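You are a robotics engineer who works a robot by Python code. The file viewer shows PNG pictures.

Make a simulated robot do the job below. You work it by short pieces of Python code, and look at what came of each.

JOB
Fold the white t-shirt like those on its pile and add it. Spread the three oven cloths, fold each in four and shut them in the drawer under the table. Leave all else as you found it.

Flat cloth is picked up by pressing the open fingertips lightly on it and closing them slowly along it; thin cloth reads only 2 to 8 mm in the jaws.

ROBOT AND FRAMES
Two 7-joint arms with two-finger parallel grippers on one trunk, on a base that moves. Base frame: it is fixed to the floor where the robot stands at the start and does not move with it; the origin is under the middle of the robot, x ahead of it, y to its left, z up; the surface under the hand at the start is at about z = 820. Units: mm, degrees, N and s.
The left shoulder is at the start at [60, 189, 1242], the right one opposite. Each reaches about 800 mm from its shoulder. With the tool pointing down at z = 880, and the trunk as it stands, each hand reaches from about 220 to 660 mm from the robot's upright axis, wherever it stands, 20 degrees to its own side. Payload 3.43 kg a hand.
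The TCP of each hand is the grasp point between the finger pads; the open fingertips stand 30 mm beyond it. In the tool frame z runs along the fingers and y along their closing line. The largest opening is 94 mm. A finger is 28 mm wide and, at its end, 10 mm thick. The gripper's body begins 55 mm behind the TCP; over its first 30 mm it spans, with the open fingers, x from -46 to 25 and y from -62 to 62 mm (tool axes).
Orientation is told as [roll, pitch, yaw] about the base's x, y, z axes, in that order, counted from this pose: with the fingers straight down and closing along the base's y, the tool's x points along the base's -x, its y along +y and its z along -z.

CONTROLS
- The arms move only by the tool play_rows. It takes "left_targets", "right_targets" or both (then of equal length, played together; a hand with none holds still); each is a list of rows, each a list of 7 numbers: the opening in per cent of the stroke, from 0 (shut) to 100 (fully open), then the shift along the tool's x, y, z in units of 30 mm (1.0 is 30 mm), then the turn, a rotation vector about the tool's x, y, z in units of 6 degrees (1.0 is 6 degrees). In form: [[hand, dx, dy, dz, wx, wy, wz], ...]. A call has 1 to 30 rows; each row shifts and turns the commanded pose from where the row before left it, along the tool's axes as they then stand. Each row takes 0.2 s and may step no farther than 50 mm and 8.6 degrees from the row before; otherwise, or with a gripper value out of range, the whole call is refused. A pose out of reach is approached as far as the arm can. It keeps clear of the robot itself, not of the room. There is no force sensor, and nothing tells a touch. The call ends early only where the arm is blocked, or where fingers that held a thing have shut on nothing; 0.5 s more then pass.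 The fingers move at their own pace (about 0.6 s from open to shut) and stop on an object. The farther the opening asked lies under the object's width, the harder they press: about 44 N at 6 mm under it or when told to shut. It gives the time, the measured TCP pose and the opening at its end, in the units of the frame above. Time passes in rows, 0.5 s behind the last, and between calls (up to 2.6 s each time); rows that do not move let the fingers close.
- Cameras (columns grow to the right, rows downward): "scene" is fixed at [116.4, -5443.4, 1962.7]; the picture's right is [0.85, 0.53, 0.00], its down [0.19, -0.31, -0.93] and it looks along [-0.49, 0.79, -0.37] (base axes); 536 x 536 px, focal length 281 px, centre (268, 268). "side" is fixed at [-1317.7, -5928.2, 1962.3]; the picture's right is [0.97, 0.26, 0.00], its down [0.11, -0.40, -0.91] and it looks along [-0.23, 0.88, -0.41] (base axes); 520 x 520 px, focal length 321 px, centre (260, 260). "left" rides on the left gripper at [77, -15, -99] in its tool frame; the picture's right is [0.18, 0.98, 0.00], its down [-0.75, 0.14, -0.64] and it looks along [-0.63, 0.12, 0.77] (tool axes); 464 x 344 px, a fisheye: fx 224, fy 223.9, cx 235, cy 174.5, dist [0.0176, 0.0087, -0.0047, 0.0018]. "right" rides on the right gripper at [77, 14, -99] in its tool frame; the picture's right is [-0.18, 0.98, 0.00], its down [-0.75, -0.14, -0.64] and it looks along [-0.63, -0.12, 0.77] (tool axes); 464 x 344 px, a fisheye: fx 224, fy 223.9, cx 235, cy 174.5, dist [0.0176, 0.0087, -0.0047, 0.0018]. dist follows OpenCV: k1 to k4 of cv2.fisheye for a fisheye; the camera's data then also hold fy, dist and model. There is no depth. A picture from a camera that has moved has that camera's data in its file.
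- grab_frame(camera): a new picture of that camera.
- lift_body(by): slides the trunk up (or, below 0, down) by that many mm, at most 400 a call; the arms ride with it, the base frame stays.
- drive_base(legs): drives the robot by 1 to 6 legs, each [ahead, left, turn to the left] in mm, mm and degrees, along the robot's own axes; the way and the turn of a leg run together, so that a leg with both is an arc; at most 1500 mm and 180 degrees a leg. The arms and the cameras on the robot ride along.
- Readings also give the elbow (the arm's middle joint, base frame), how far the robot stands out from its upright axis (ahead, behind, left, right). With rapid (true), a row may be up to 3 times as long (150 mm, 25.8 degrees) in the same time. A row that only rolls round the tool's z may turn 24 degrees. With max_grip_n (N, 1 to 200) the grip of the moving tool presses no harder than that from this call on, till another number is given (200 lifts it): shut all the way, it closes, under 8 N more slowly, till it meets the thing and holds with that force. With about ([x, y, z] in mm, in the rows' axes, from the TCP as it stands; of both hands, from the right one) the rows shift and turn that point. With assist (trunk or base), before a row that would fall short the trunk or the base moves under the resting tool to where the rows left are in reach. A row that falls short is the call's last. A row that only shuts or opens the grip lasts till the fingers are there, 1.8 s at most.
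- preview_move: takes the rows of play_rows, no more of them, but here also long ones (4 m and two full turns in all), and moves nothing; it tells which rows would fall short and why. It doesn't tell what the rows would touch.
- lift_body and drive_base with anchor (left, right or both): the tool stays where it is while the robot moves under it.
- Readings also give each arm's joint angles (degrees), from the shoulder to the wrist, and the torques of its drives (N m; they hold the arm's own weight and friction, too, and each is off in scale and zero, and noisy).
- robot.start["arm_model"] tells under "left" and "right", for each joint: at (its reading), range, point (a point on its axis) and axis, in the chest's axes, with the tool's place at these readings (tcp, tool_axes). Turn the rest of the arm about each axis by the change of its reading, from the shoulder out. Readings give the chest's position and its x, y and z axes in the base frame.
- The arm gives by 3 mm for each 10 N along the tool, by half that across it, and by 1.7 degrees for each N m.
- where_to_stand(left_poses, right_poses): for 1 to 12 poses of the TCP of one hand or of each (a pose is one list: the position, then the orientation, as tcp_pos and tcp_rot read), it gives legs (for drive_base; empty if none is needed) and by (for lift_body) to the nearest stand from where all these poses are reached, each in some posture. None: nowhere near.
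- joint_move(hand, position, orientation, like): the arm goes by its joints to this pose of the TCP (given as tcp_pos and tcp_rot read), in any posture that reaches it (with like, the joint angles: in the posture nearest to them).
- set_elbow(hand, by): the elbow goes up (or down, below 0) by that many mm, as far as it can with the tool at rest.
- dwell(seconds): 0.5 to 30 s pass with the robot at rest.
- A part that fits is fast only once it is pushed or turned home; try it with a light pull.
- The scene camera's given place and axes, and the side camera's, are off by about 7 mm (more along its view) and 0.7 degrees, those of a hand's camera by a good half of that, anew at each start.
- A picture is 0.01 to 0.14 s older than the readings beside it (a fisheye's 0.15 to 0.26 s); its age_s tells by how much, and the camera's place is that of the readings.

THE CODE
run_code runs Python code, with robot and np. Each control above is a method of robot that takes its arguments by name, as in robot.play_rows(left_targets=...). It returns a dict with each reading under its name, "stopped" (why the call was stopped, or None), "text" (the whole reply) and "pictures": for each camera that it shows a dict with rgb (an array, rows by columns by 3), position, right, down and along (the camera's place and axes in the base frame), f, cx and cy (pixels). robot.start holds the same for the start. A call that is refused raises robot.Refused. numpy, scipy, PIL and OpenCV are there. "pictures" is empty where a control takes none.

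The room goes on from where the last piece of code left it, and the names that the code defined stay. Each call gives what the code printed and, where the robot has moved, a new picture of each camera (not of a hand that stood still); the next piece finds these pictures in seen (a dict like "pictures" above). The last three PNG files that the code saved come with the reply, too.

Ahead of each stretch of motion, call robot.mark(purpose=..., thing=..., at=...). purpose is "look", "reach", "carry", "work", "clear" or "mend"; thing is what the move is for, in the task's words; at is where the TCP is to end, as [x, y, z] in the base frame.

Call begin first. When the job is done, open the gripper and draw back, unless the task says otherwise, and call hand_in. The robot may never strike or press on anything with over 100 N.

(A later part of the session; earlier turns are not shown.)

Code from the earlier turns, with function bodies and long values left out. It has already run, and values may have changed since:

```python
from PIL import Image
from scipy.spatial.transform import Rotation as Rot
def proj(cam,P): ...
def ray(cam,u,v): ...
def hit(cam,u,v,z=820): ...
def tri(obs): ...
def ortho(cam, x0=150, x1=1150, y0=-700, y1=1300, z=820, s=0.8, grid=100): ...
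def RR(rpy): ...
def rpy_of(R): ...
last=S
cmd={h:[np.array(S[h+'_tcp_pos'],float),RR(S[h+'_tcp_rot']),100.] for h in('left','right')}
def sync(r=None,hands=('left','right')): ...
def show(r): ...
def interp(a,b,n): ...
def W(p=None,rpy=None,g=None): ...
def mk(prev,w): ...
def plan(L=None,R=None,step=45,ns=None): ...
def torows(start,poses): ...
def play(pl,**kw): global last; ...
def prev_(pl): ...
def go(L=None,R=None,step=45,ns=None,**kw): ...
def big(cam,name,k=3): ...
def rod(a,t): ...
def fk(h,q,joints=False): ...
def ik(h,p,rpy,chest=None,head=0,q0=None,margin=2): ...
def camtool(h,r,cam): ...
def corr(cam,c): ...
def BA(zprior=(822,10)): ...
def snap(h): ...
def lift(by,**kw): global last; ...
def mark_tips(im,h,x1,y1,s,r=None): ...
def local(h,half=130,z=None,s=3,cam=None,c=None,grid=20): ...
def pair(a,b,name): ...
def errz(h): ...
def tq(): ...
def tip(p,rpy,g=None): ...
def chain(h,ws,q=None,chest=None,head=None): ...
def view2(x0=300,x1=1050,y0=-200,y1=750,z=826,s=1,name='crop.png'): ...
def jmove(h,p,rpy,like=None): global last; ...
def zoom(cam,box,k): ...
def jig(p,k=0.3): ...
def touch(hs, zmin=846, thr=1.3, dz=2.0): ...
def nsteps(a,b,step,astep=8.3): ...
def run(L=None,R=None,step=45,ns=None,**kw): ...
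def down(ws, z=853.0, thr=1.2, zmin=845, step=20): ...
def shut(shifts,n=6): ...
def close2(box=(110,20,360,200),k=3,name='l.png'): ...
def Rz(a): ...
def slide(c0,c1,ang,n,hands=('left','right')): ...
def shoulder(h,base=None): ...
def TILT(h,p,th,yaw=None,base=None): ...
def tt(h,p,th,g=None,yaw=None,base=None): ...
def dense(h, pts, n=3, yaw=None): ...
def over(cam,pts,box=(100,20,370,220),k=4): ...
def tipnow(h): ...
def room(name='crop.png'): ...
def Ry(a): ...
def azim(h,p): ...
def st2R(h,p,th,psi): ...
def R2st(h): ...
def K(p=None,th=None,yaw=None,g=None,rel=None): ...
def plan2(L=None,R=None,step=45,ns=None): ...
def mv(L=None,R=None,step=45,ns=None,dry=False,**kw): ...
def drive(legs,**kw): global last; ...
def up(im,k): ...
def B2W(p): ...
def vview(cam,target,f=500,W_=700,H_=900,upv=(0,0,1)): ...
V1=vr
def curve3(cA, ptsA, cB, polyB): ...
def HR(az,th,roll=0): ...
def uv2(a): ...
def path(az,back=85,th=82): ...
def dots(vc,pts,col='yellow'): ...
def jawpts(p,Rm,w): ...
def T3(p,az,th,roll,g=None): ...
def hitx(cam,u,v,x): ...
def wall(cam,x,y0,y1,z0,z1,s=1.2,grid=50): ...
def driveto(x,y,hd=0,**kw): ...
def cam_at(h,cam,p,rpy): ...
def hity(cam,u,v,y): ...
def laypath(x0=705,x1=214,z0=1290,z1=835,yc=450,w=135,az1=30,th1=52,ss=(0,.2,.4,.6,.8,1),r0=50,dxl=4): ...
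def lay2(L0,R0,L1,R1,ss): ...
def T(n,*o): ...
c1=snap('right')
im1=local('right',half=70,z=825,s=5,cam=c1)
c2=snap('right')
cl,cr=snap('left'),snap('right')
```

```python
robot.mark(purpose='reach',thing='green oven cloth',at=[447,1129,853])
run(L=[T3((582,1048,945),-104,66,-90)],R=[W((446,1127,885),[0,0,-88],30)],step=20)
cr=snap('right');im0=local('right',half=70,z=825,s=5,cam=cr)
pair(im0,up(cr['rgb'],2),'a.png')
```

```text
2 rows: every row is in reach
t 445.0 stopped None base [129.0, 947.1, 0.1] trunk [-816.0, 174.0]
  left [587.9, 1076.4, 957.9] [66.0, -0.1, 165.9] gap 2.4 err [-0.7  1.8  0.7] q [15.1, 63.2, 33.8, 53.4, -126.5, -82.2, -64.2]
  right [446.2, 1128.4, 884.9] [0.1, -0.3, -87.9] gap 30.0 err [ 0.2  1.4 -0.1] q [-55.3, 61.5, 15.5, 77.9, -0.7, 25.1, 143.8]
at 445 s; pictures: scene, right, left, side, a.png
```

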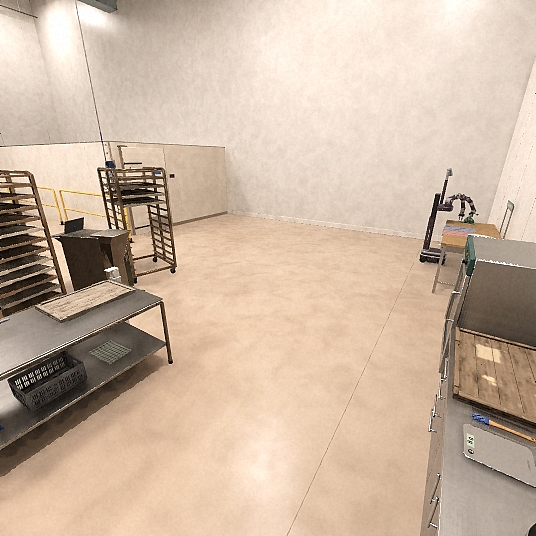

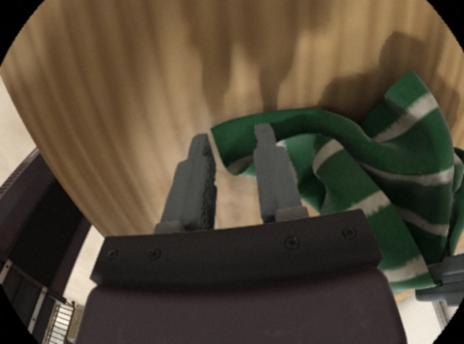

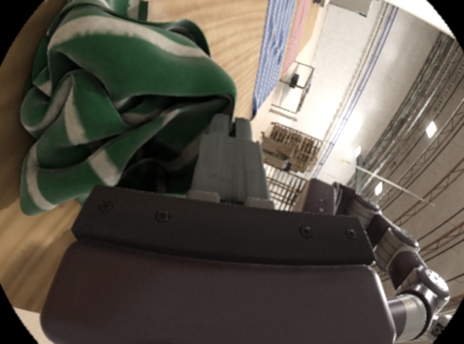

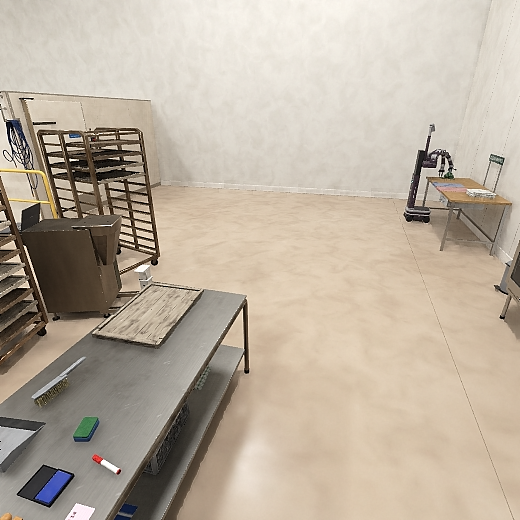

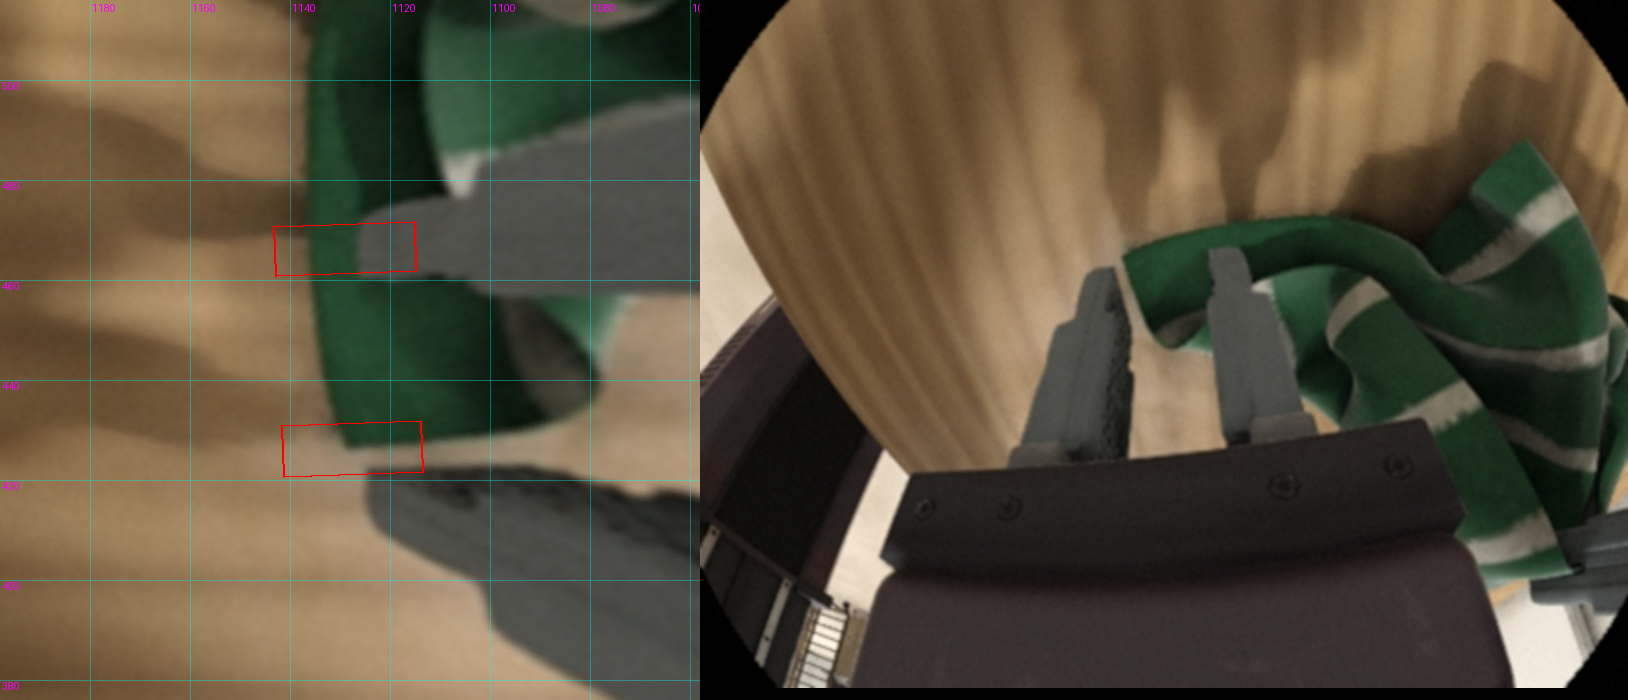

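```python
go(R=[W((448,1124.5,866),[0,0,-86],28),W((448,1124.5,852))],step=[15,8])
cr=snap('right');im0=local('right',half=70,z=825,s=5,cam=cr)
shut({'right':[9,0.5]})
c2=snap('right')
pair(im0,zoom(c2,(170,70,300,190),6),'a.png')
```

```text
t 446.8 stopped None base [128.9, 947.1, 0.1] trunk [-816.0, 174.0]
  left [587.5, 1076.3, 957.5] [66.0, 0.0, 166.0] gap 2.4 err [-1.1  1.7  0.3] q [15.2, 63.7, 33.6, 53.0, -126.5, -82.4, -64.1]
  right [448.5, 1126.6, 856.9] [0.3, -0.3, -86.1] gap 25.6 err [0.5 2.1 4.9] q [-54.9, 66.3, 15.6, 74.0, -1.1, 24.1, 142.0]
t 448.3 stopped None base [128.9, 947.1, 0.1] trunk [-816.0, 174.0]
  left [587.6, 1076.2, 957.7] [66.0, 0.0, 166.0] gap 2.4 err [-1.   1.6  0.5] q [15.1, 63.6, 33.6, 53.1, -126.4, -82.3, -64.1]
  right [457.4, 1127.5, 856.9] [-0.1, -0.1, -86.2] gap 0.2 err [0.4 2.5 5.2] q [-53.8, 67.2, 14.9, 72.7, 0.1, 25.2, 140.0]
at 448 s; pictures: scene, right, side, a.png
```

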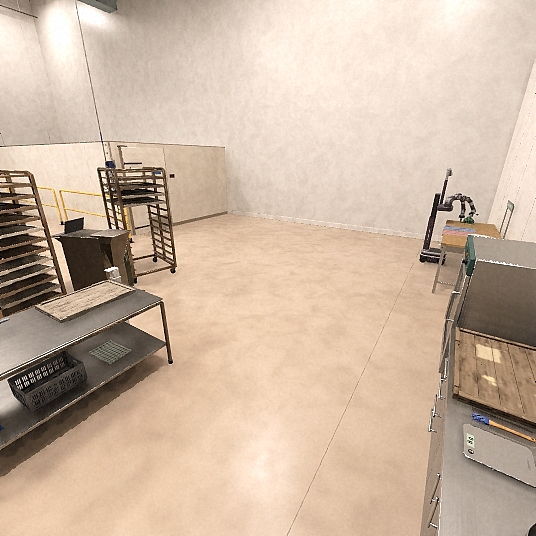

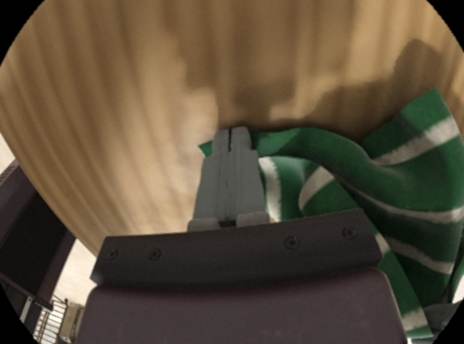

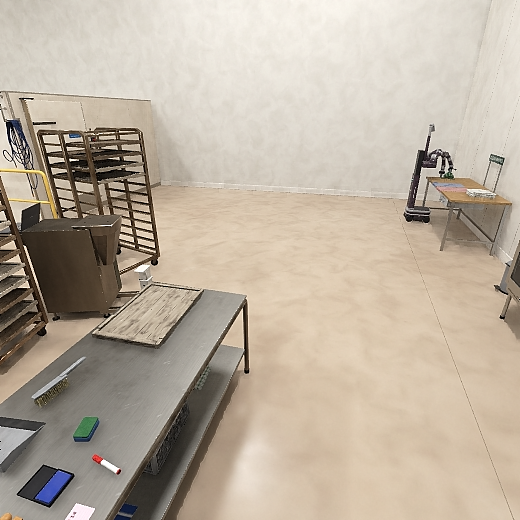

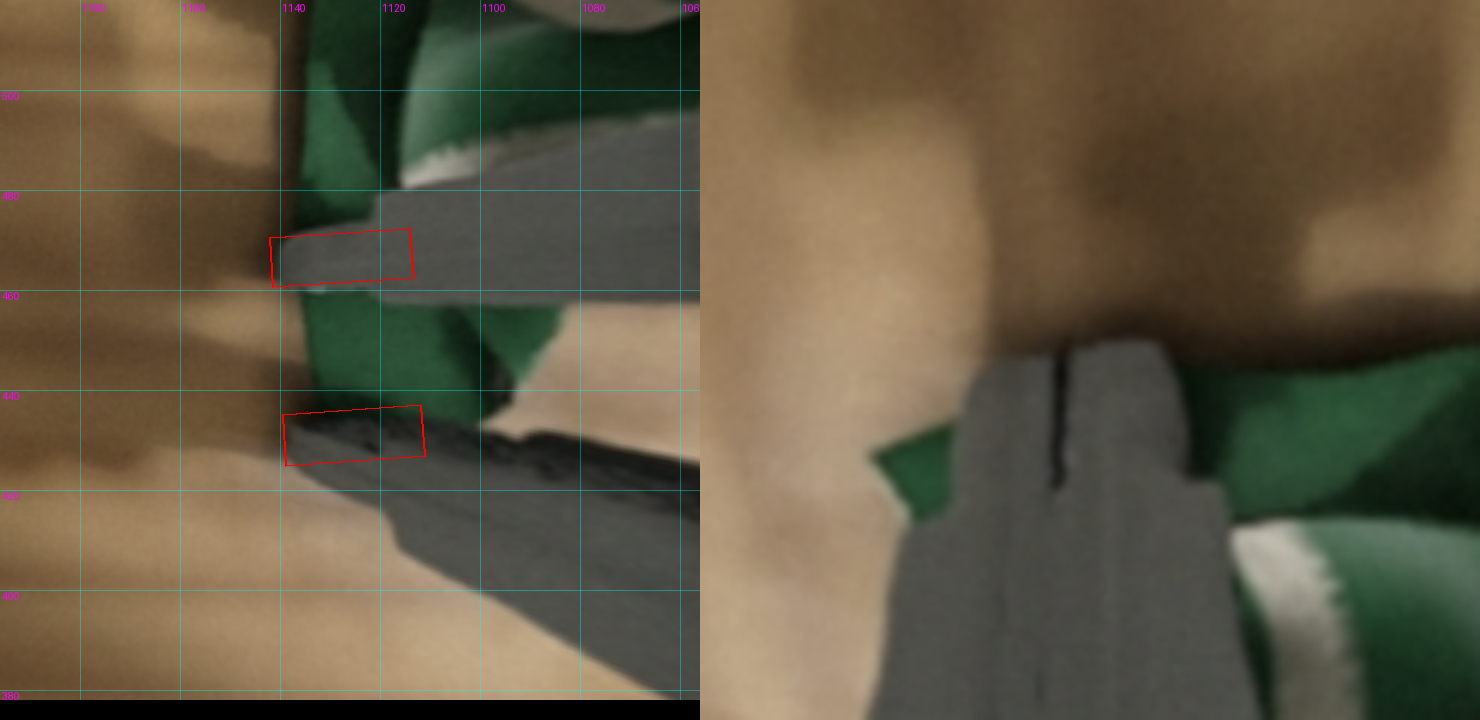

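```python
robot.mark(purpose='mend',thing='green oven cloth',at=[452,1125,885])
go(R=[W((453,1125,885))],step=12)
cl,cr=snap('left'),snap('right')
pair(local('right',half=70,z=825,s=5,cam=cr),up(cr['rgb'],2),'a.png')
```

```text
t 449.3 stopped None base [129.0, 947.1, 0.1] trunk [-816.0, 174.0]
  left [588.2, 1076.2, 957.6] [66.0, -0.1, 166.0] gap 2.4 err [-0.4  1.6  0.4] q [15.1, 63.3, 33.7, 53.3, -126.4, -82.3, -64.2]
  right [453.6, 1125.8, 885.6] [-0.2, 0.0, -86.2] gap 0.3 err [0.6 0.8 0.6] q [-54.2, 61.6, 15.6, 77.1, 0.4, 25.7, 140.0]
at 449 s; pictures: scene, right, side, a.png
```

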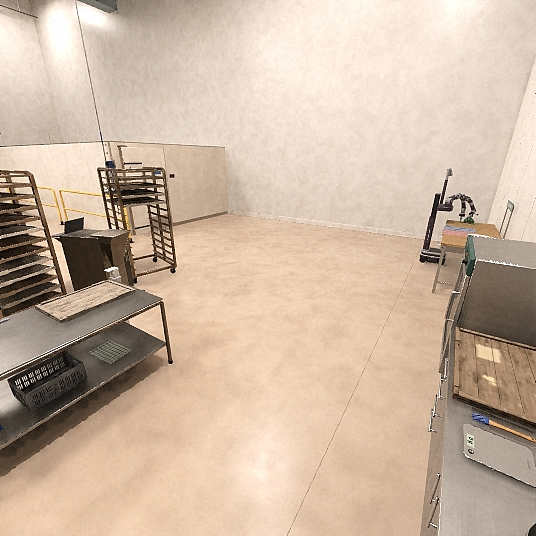

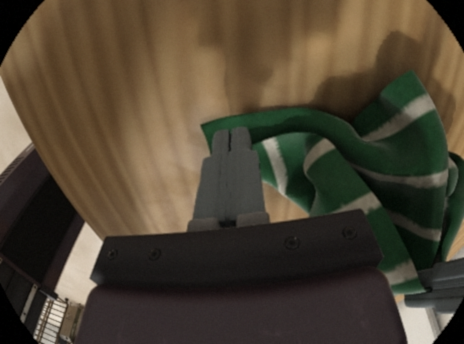

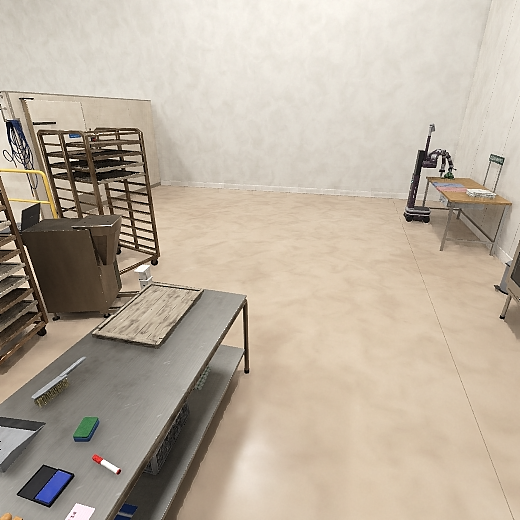

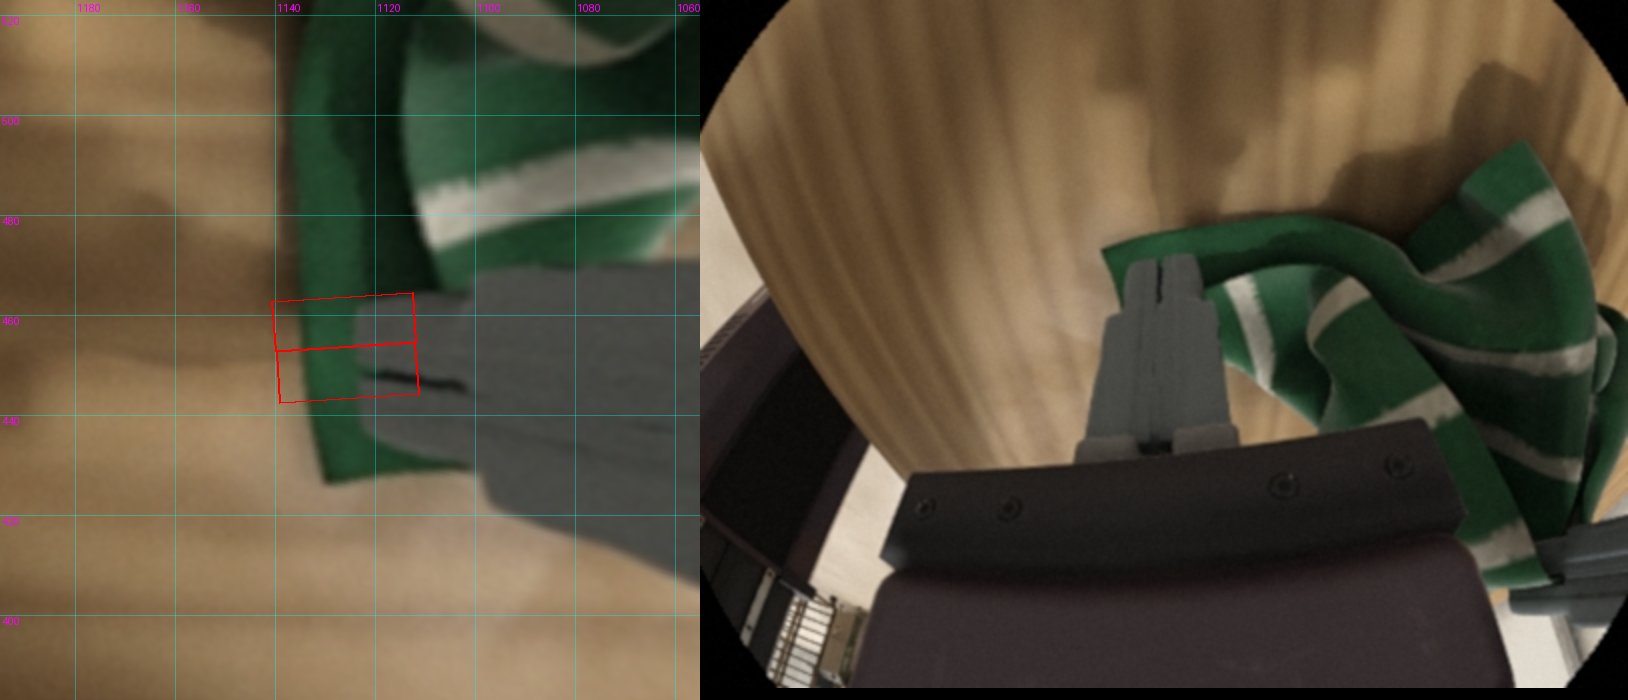

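```python
L=[T3((582,1048,950),-102,66,-90),T3((605,1058,1050),-80,68,-90),T3((650,1058,1220),-48,74,-90),T3((700,1050,1380),-18,82,-90),T3((715,1047,1470),-3,86,-90)]
R=[tip((425,1060,905),[0,0,-60],30),tip((420,930,960),[0,0,15],50),tt('right',(470,890,1030),35,70,yaw=70),tt('right',(530,910,1100),75,80,yaw=90),T3((565,960,1140),18,105,90,80)]
chain('left',L);chain('right',R)
robot.mark(purpose='work',thing='green oven cloth',at=[685,1049,1472])
run(L=L,R=R,step=40)
cl,cr=snap('left'),snap('right')
V1=vview(cr,(700,1040,1170),f=480,W_=800,H_=900)
pair(up(cl['rgb'],2),Image.fromarray(V1['rgb']),'a.png');room()
```

```text
left [ 588. 1075.  962.] [ 66.  -0. 168.] 0.0 [  15.   62.   35.   55. -125.  -81.  -64.]
left [ 600. 1085. 1061.] [  68.   -0. -170.] 0.0 [  20.   37.   42.   77. -108.  -74.  -65.]
left [ 631. 1079. 1228.] [  74.    0. -138.] 0.0 [ 16.   4.  41. 103. -77. -63. -56.]
left [ 672. 1059. 1384.] [  82.   -0. -108.] 0.0 [ -3. -15.  36. 103. -32. -29. -64.]
left [ 685. 1049. 1472.] [ 86.   0. -93.] 0.0 [ -15.   -6.   14.  104.   35.  -21. -122.]
right [ 425. 1060.  935.] [  0   0 -60] 0.0 [-52.  45.  21.  97.   0.  17. 112.]
right [420. 930. 990.] [ 0  0 15] 0.0 [-36.  26.  26. 121.  -0.   8.  22.]
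right [ 454.  883. 1055.] [-33. -11.  98.] 0.0 [-25.   5.  38. 139.  -0. -37. -70.]
right [ 504.  898. 1108.] [-75.  -0. 114.] 0.0 [-24.   5.  62. 127.  -0. -88. -90.]
right [ 537.  951. 1132.] [-105.    0.  108.] 0.0 [ -39.   20.   72.   97.   22. -113.  -87.]
35 rows: right hand would fall short: row 13, 14, 15, 16, 17, 18 (row 13: joint 2, 5 at its end (1 is at the shoulder); short by 19.0 mm and 14.0 degrees; another posture of the arm reaches the last pose; with assist the robot looks for a place from which the rows are in reach)
Traceback (most recent call last):
  File "code133", line 5, in <module>
    run(L=L,R=R,step=40)
    ~~~^^^^^^^^^^^^^^^^^
  File "code27", line 8, in run
    if 'every row' not in r['text']: raise RuntimeError('not in reach')
                                     ^^^^^^^^^^^^^^^^^^^^^^^^^^^^^^^^^^
RuntimeError: not in reach
at 449 s; pictures: scene, side
```

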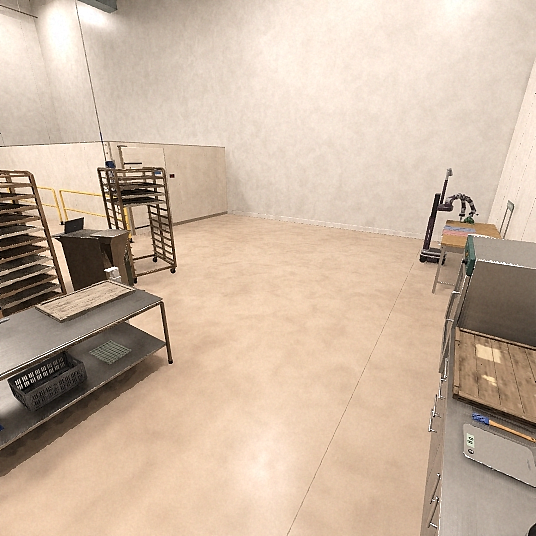

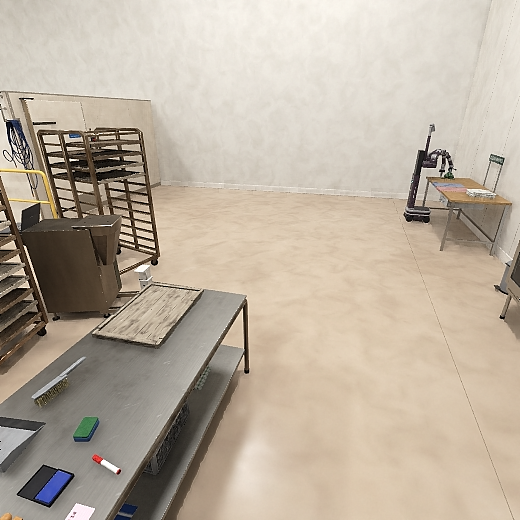

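```python
from scipy.spatial.transform import Slerp
def resample(h,rows,n):
    rr=[cmd[h]]+rows;t=np.linspace(0,1,len(rr));s=np.arange(1,n+1)/n
    P=np.array([r[0] for r in rr]);sl=Slerp(t,Rot.from_matrix([r[1] for r in rr]));g=[r[2] for r in rr]
    return [[np.array([np.interp(x,t,P[:,k]) for k in range(3)]),sl(x).as_matrix(),float(np.interp(x,t,g))] for x in s]
def both(pl1,pl2,dry=False):
    pl={**pl1,**pl2};n=max(len(v) for v in pl.values());pl={h:resample(h,v,n) for h,v in pl.items()}
    r=prev_(pl)
    if dry: return pl
    if 'every row' not in r['text']: raise RuntimeError('not in reach')
    r=play(pl)
    if r['stopped']: raise RuntimeError('stopped')
L=[T3((582,1048,950),-102,66,-90),T3((605,1055,1050),-80,68,-90),T3((650,1040,1220),-48,74,-90),T3((700,1020,1380),-22,82,-90),T3((715,1010,1470),-10,86,-90)]
R=[K((425,1060,905),0,yaw=-60,g=30),K((440,920,960),0,yaw=15,g=50),K((500,880,1040),40,rel=70,g=70),K((560,900,1140),92,rel=90,g=80)]
both(plan(L=L,step=40,ns=[4,5,5,5,4]),plan2(R=R,step=45))
cl,cr=snap('left'),snap('right')
V1=vview(cr,(700,1000,1170),f=480,W_=800,H_=900)
pair(up(cl['rgb'],2),Image.fromarray(V1['rgb']),'a.png');room()
```

```text
32 rows: every row is in reach
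t 458.6 stopped None base [129.0, 947.1, 0.1] trunk [-816.0, 174.0]
  left [685.2, 1017.0, 1471.8] [86.1, -0.2, -100.1] gap 2.4 err [-0.3  1.8 -0.3] q [-15.9, -4.6, 11.9, 104.6, 18.0, -19.0, -106.6]
  right [532.2, 890.6, 1138.9] [-92.0, 0.3, 110.8] gap 74.2 err [ 0.2  1.3 -0.1] q [-21.3, 3.4, 73.5, 112.5, 0.5, -101.4, -90.2]
at 461 s; pictures: scene, right, left, side, a.png, crop.png
```

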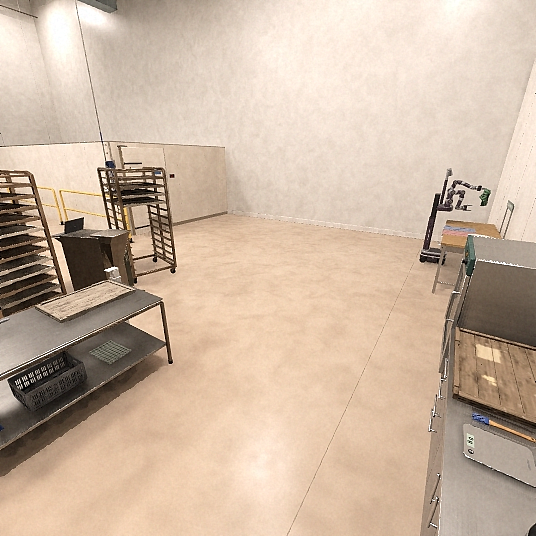

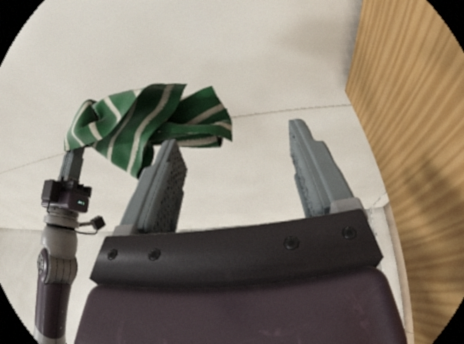

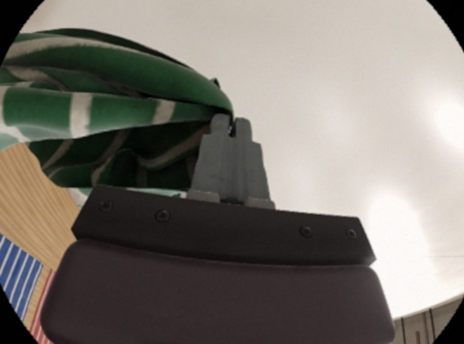

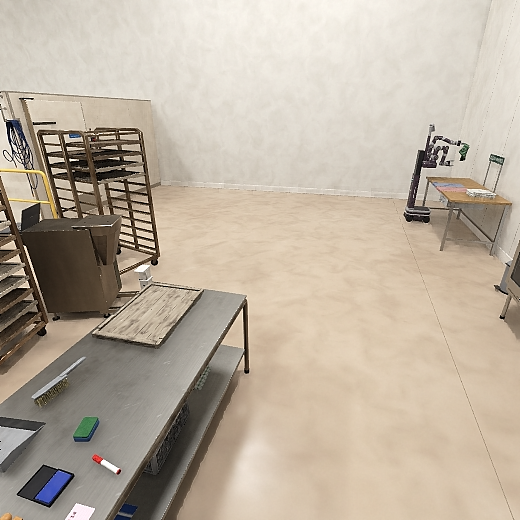

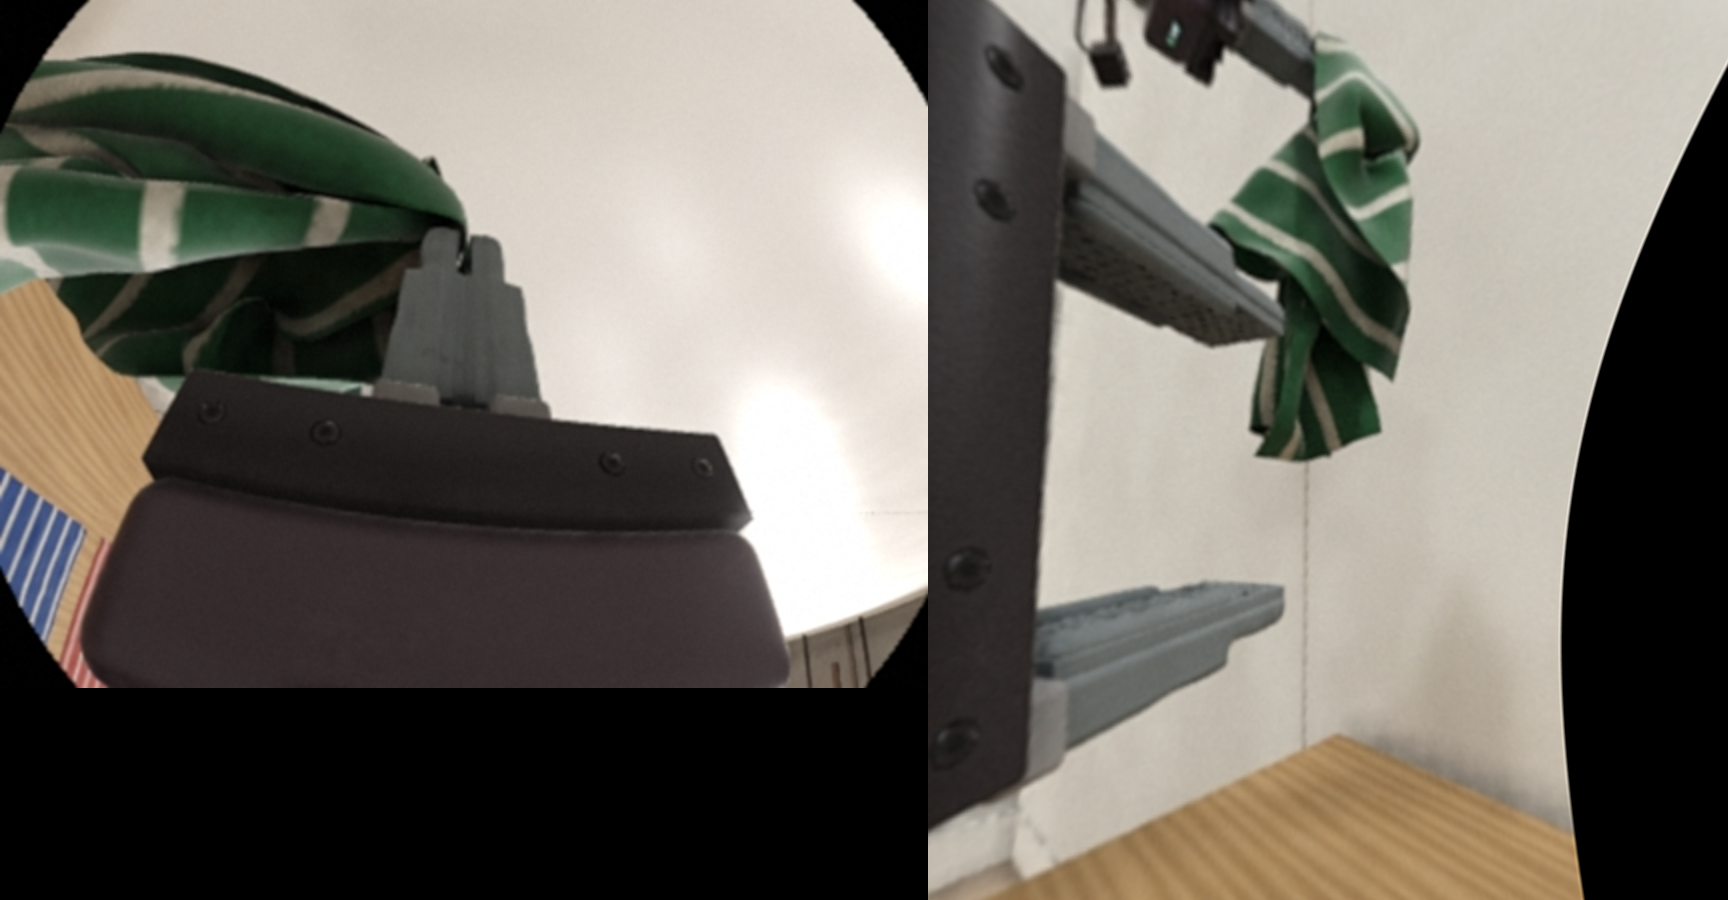

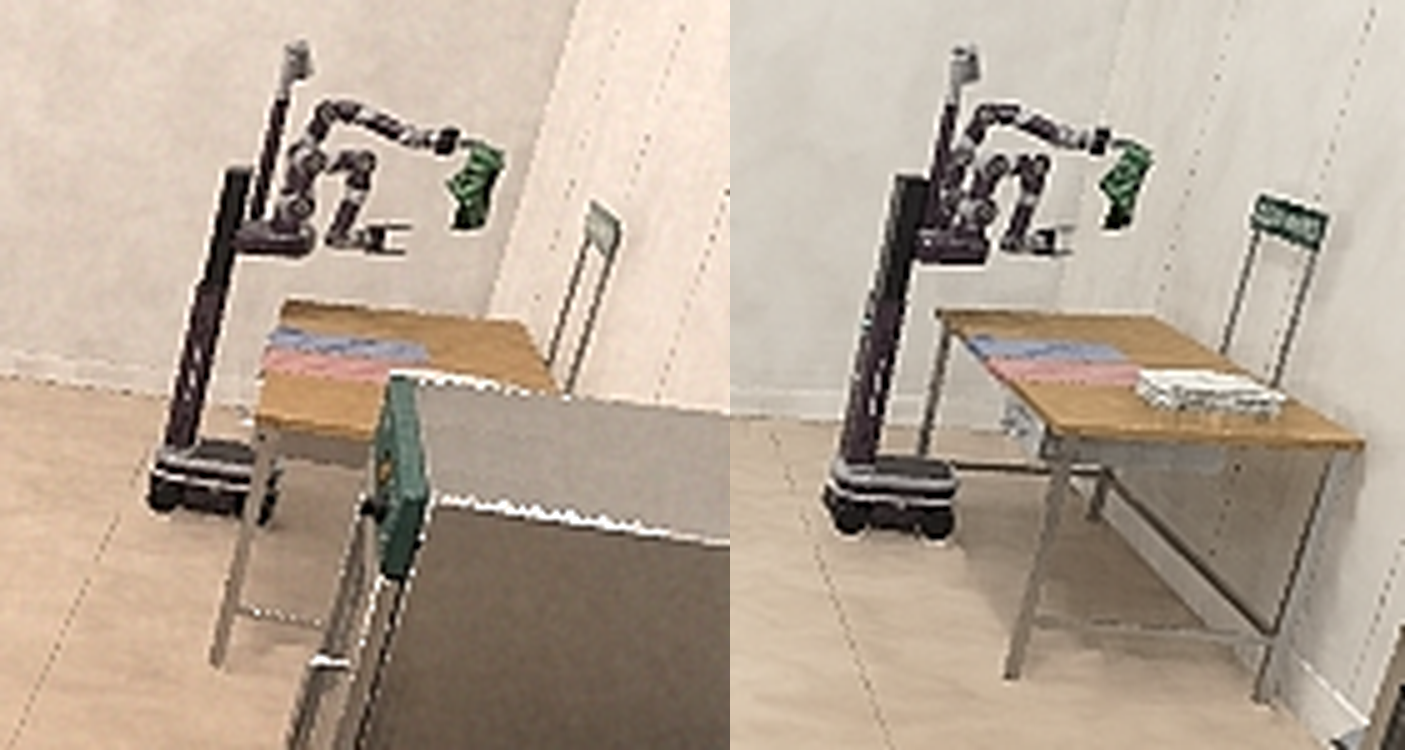

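```python
cl,cr=snap('left'),snap('right')
V1=vview(cr,(715,1010,1310),f=1150,W_=800,H_=1100)
U1=vview(cl,(715,1000,1390),f=520,W_=1100,H_=1100,upv=(0,0,1))
pair(Image.fromarray(U1['rgb']),Image.fromarray(V1['rgb']),'a.png')
```

```text
at 461 s; pictures: a.png
```

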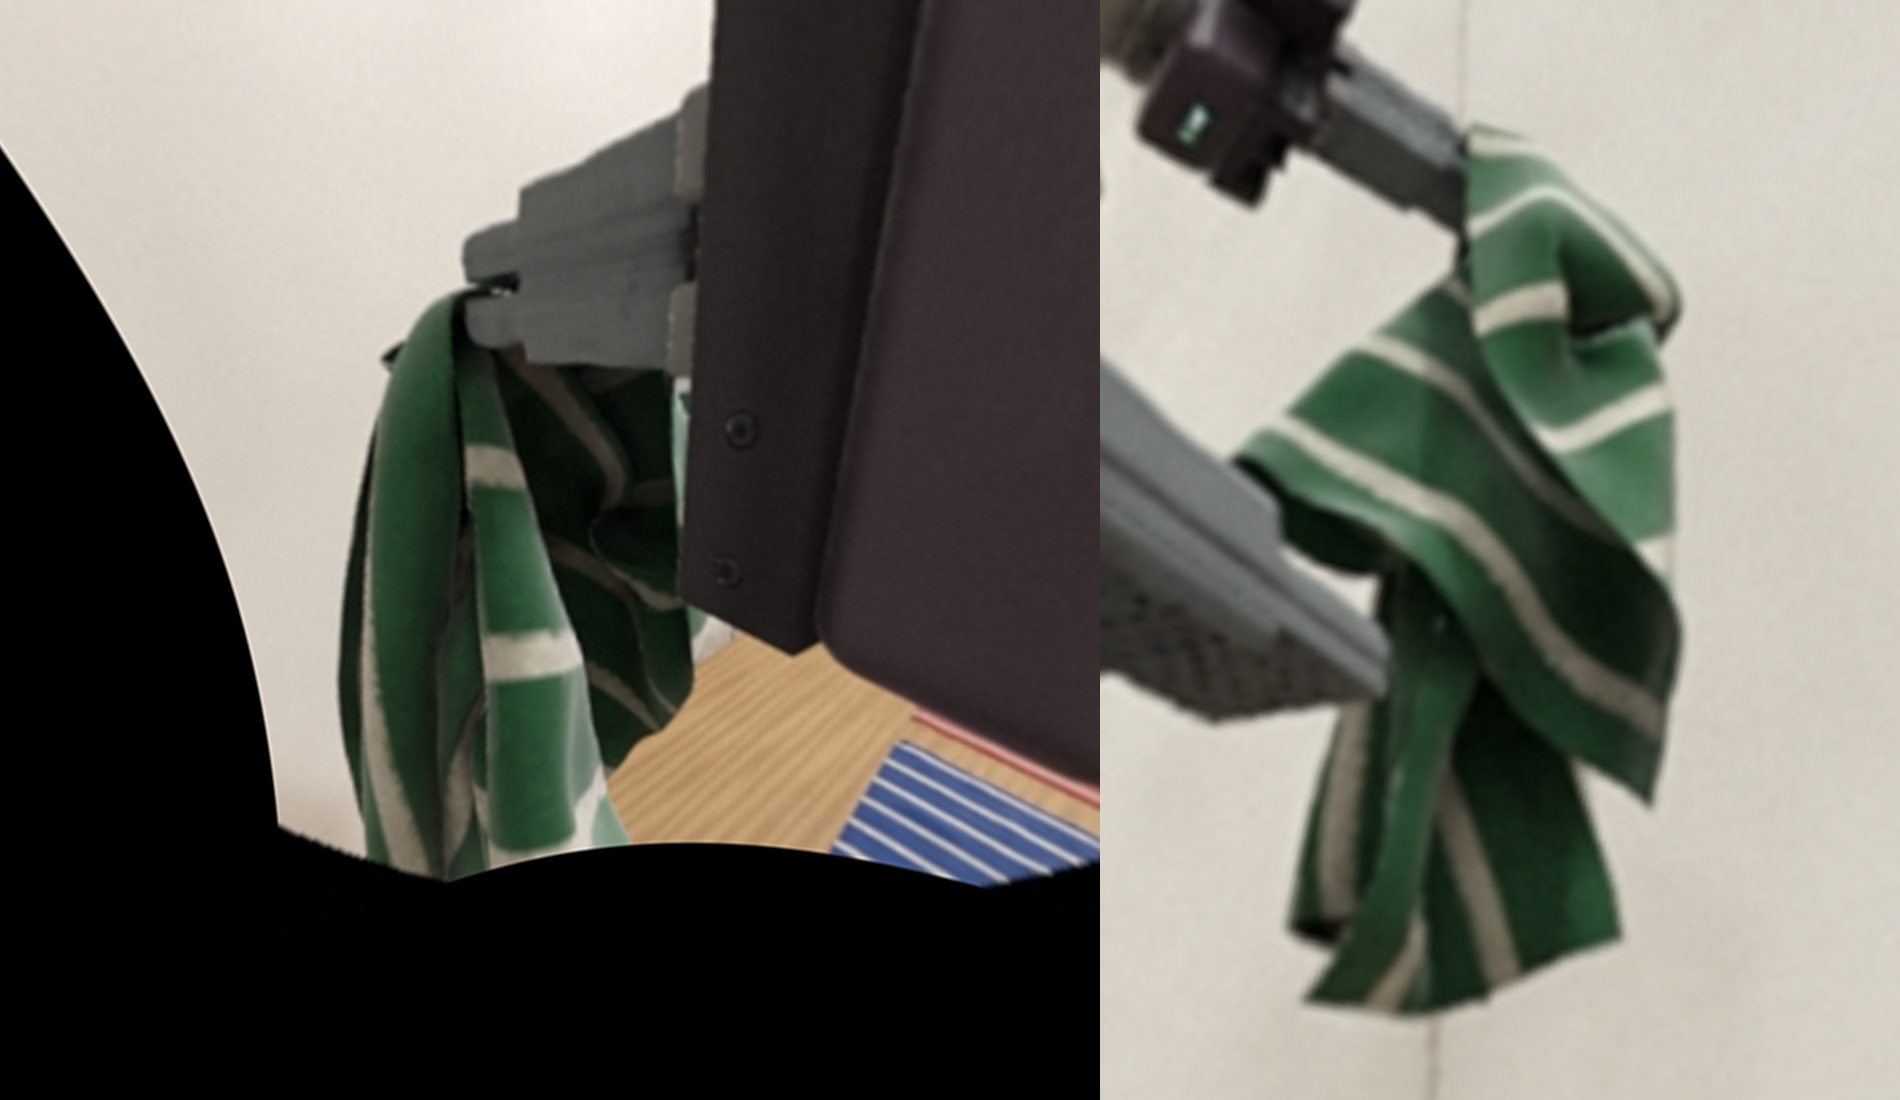

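```python
robot.mark(purpose='mend',thing='green oven cloth',at=[700,1010,1170])
run(R=[T3((630,975,1140),12,116,90,70)],step=35)
cr=snap('right');V2=vview(cr,(715,1010,1260),f=750,W_=900,H_=1100)
pair(Image.fromarray(V2['rgb']),Image.fromarray(V1['rgb']),'a.png');print(V1['position'],V2['position'])
```

```text
4 rows: every row is in reach
t 461.9 stopped None base [129.0, 947.1, 0.1] trunk [-816.0, 174.0]
  left [685.6, 1018.5, 1471.9] [86.0, -0.1, -100.1] gap 2.4 err [ 0.1  3.3 -0.2] q [-15.9, -1.7, 5.7, 107.9, 18.0, -18.9, -106.7]
  right [604.1, 971.5, 1126.5] [-116.0, 0.1, 101.9] gap 66.3 err [ 0.5  2.1 -0.3] q [-36.6, 27.4, 81.3, 61.8, 23.2, -107.4, -94.2]
[ 470.33457573  782.77485281 1120.96132725] [ 541.37090949  876.90363995 1070.96073326]
at 462 s; pictures: scene, right, side, a.png
```

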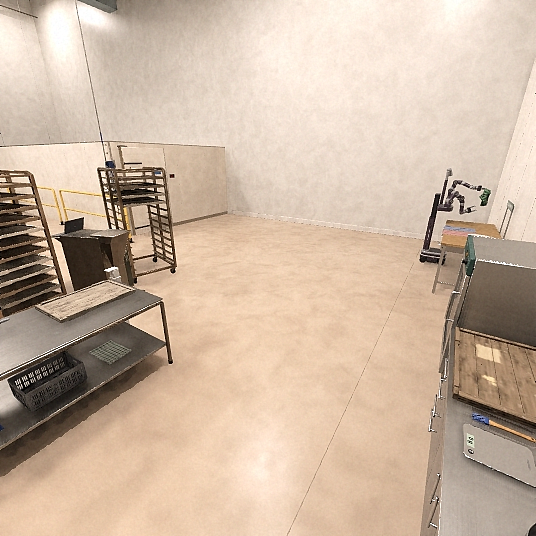

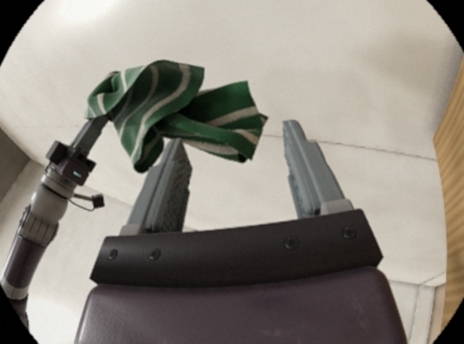

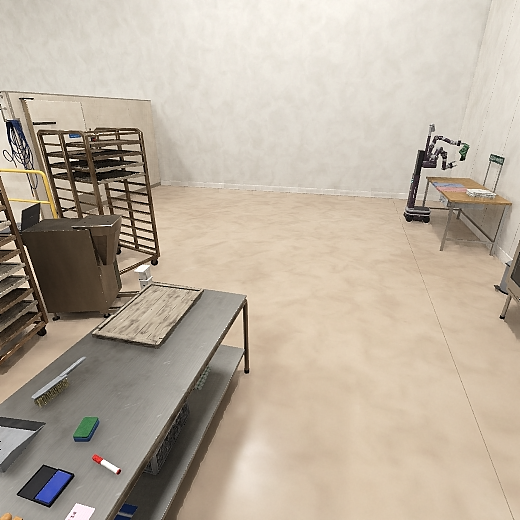

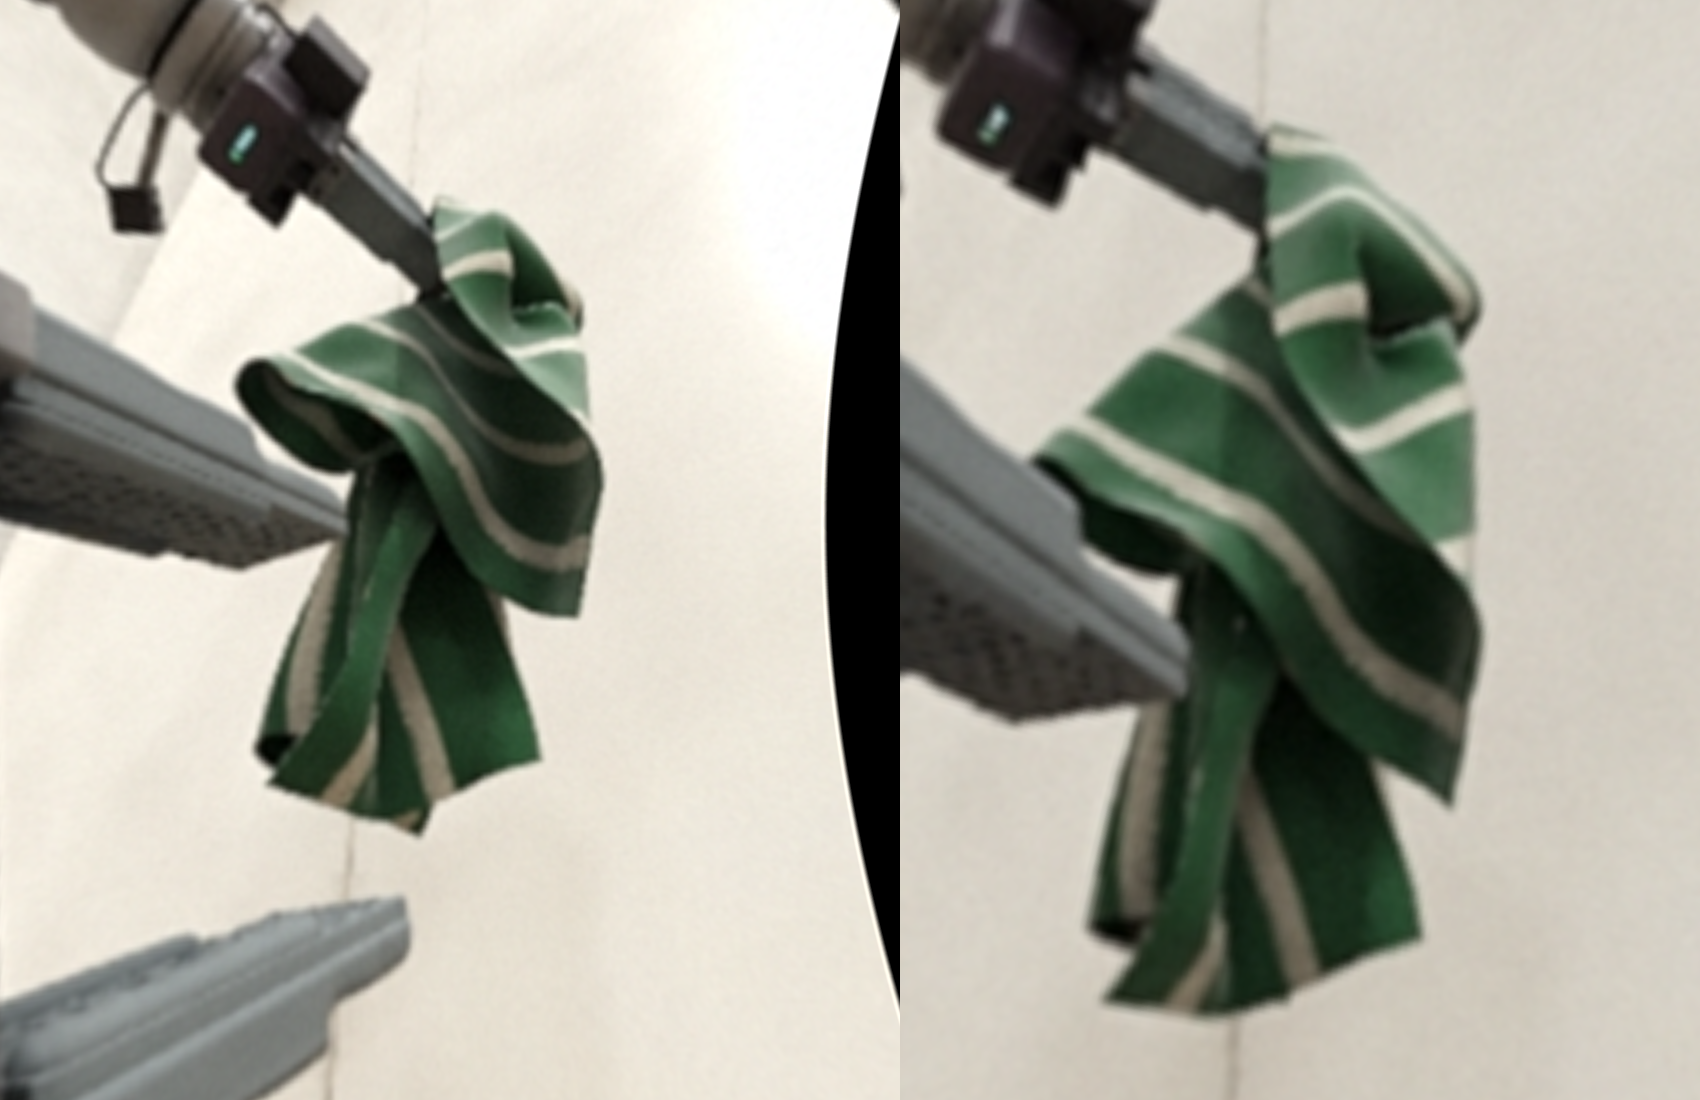

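```python
T('C1',(V1,552,805),(V2,578,616));T('D1',(V1,203,999),(V2,267,783));T('s',(V1,283,1008),(V2,336,801));T('fold',(V1,388,1002),(V2,420,834));T('s2',(V1,400,980),(V2,440,793));T('D2',(V1,521,937),(V2,540,760));T('lf',(V1,188,928),(V2,254,749));T('loop',(V1,135,460),(V2,237,378))
```

```text
C1 [ 729.  966. 1218.] [0.8 0.8]
D1 [ 689. 1063. 1171.] [0.3 0.3]
s [ 711. 1054. 1171.] [0.5 0.5]
fold [ 770. 1067. 1179.] [0.2 0.2]
s2 [ 745. 1037. 1180.] [0.1 0.1]
D2 [ 768. 1008. 1193.] [0.5 0.5]
lf [ 703. 1092. 1197.] [0.3 0.3]
loop [ 642. 1065. 1335.] [2.3 2.3]
at 462 s; pictures: none, as the robot has not moved
```

```python
G=np.array([770,1029,1216.]);RG=HR(28,118,90);u=RG[:,2]
run(R=[tip(G-75*u,RG,60),tip(G,RG,60)],step=[30,20])
c1=snap('right')
go(R=[tip(G+[0,0,-3],RG,0)],ns=[5])
c2=snap('right')
pair(up(c1['rgb'],2),up(c2['rgb'],2),'a.png')
```

```text
8 rows: every row is in reach
t 465.6 stopped None base [129.0, 947.1, 0.1] trunk [-816.0, 174.0]
  left [685.3, 1018.1, 1472.1] [86.0, -0.1, -100.1] gap 2.4 err [-0.2  2.9  0. ] q [-15.9, -1.7, 5.7, 108.0, 18.1, -18.9, -106.7]
  right [746.6, 1018.5, 1202.0] [-117.9, 0.2, 118.1] gap 55.3 err [-0.   1.9  0.1] q [-23.6, 38.2, 60.0, 47.0, -4.1, -83.4, -87.6]
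t 468.9 stopped None base [129.0, 947.1, 0.1] trunk [-816.0, 174.0]
  left [685.3, 1018.0, 1471.7] [85.9, -0.2, -100.1] gap 2.4 err [-0.2  2.8 -0.4] q [-15.9, -1.7, 5.7, 107.9, 18.1, -18.8, -106.7]
  right [747.0, 1018.1, 1199.1] [-117.9, 0.1, 118.1] gap 3.3 err [0.4 1.5 0.2] q [-23.6, 38.8, 59.9, 46.7, -4.1, -83.5, -87.5]
at 469 s; pictures: scene, right, side, a.png
```

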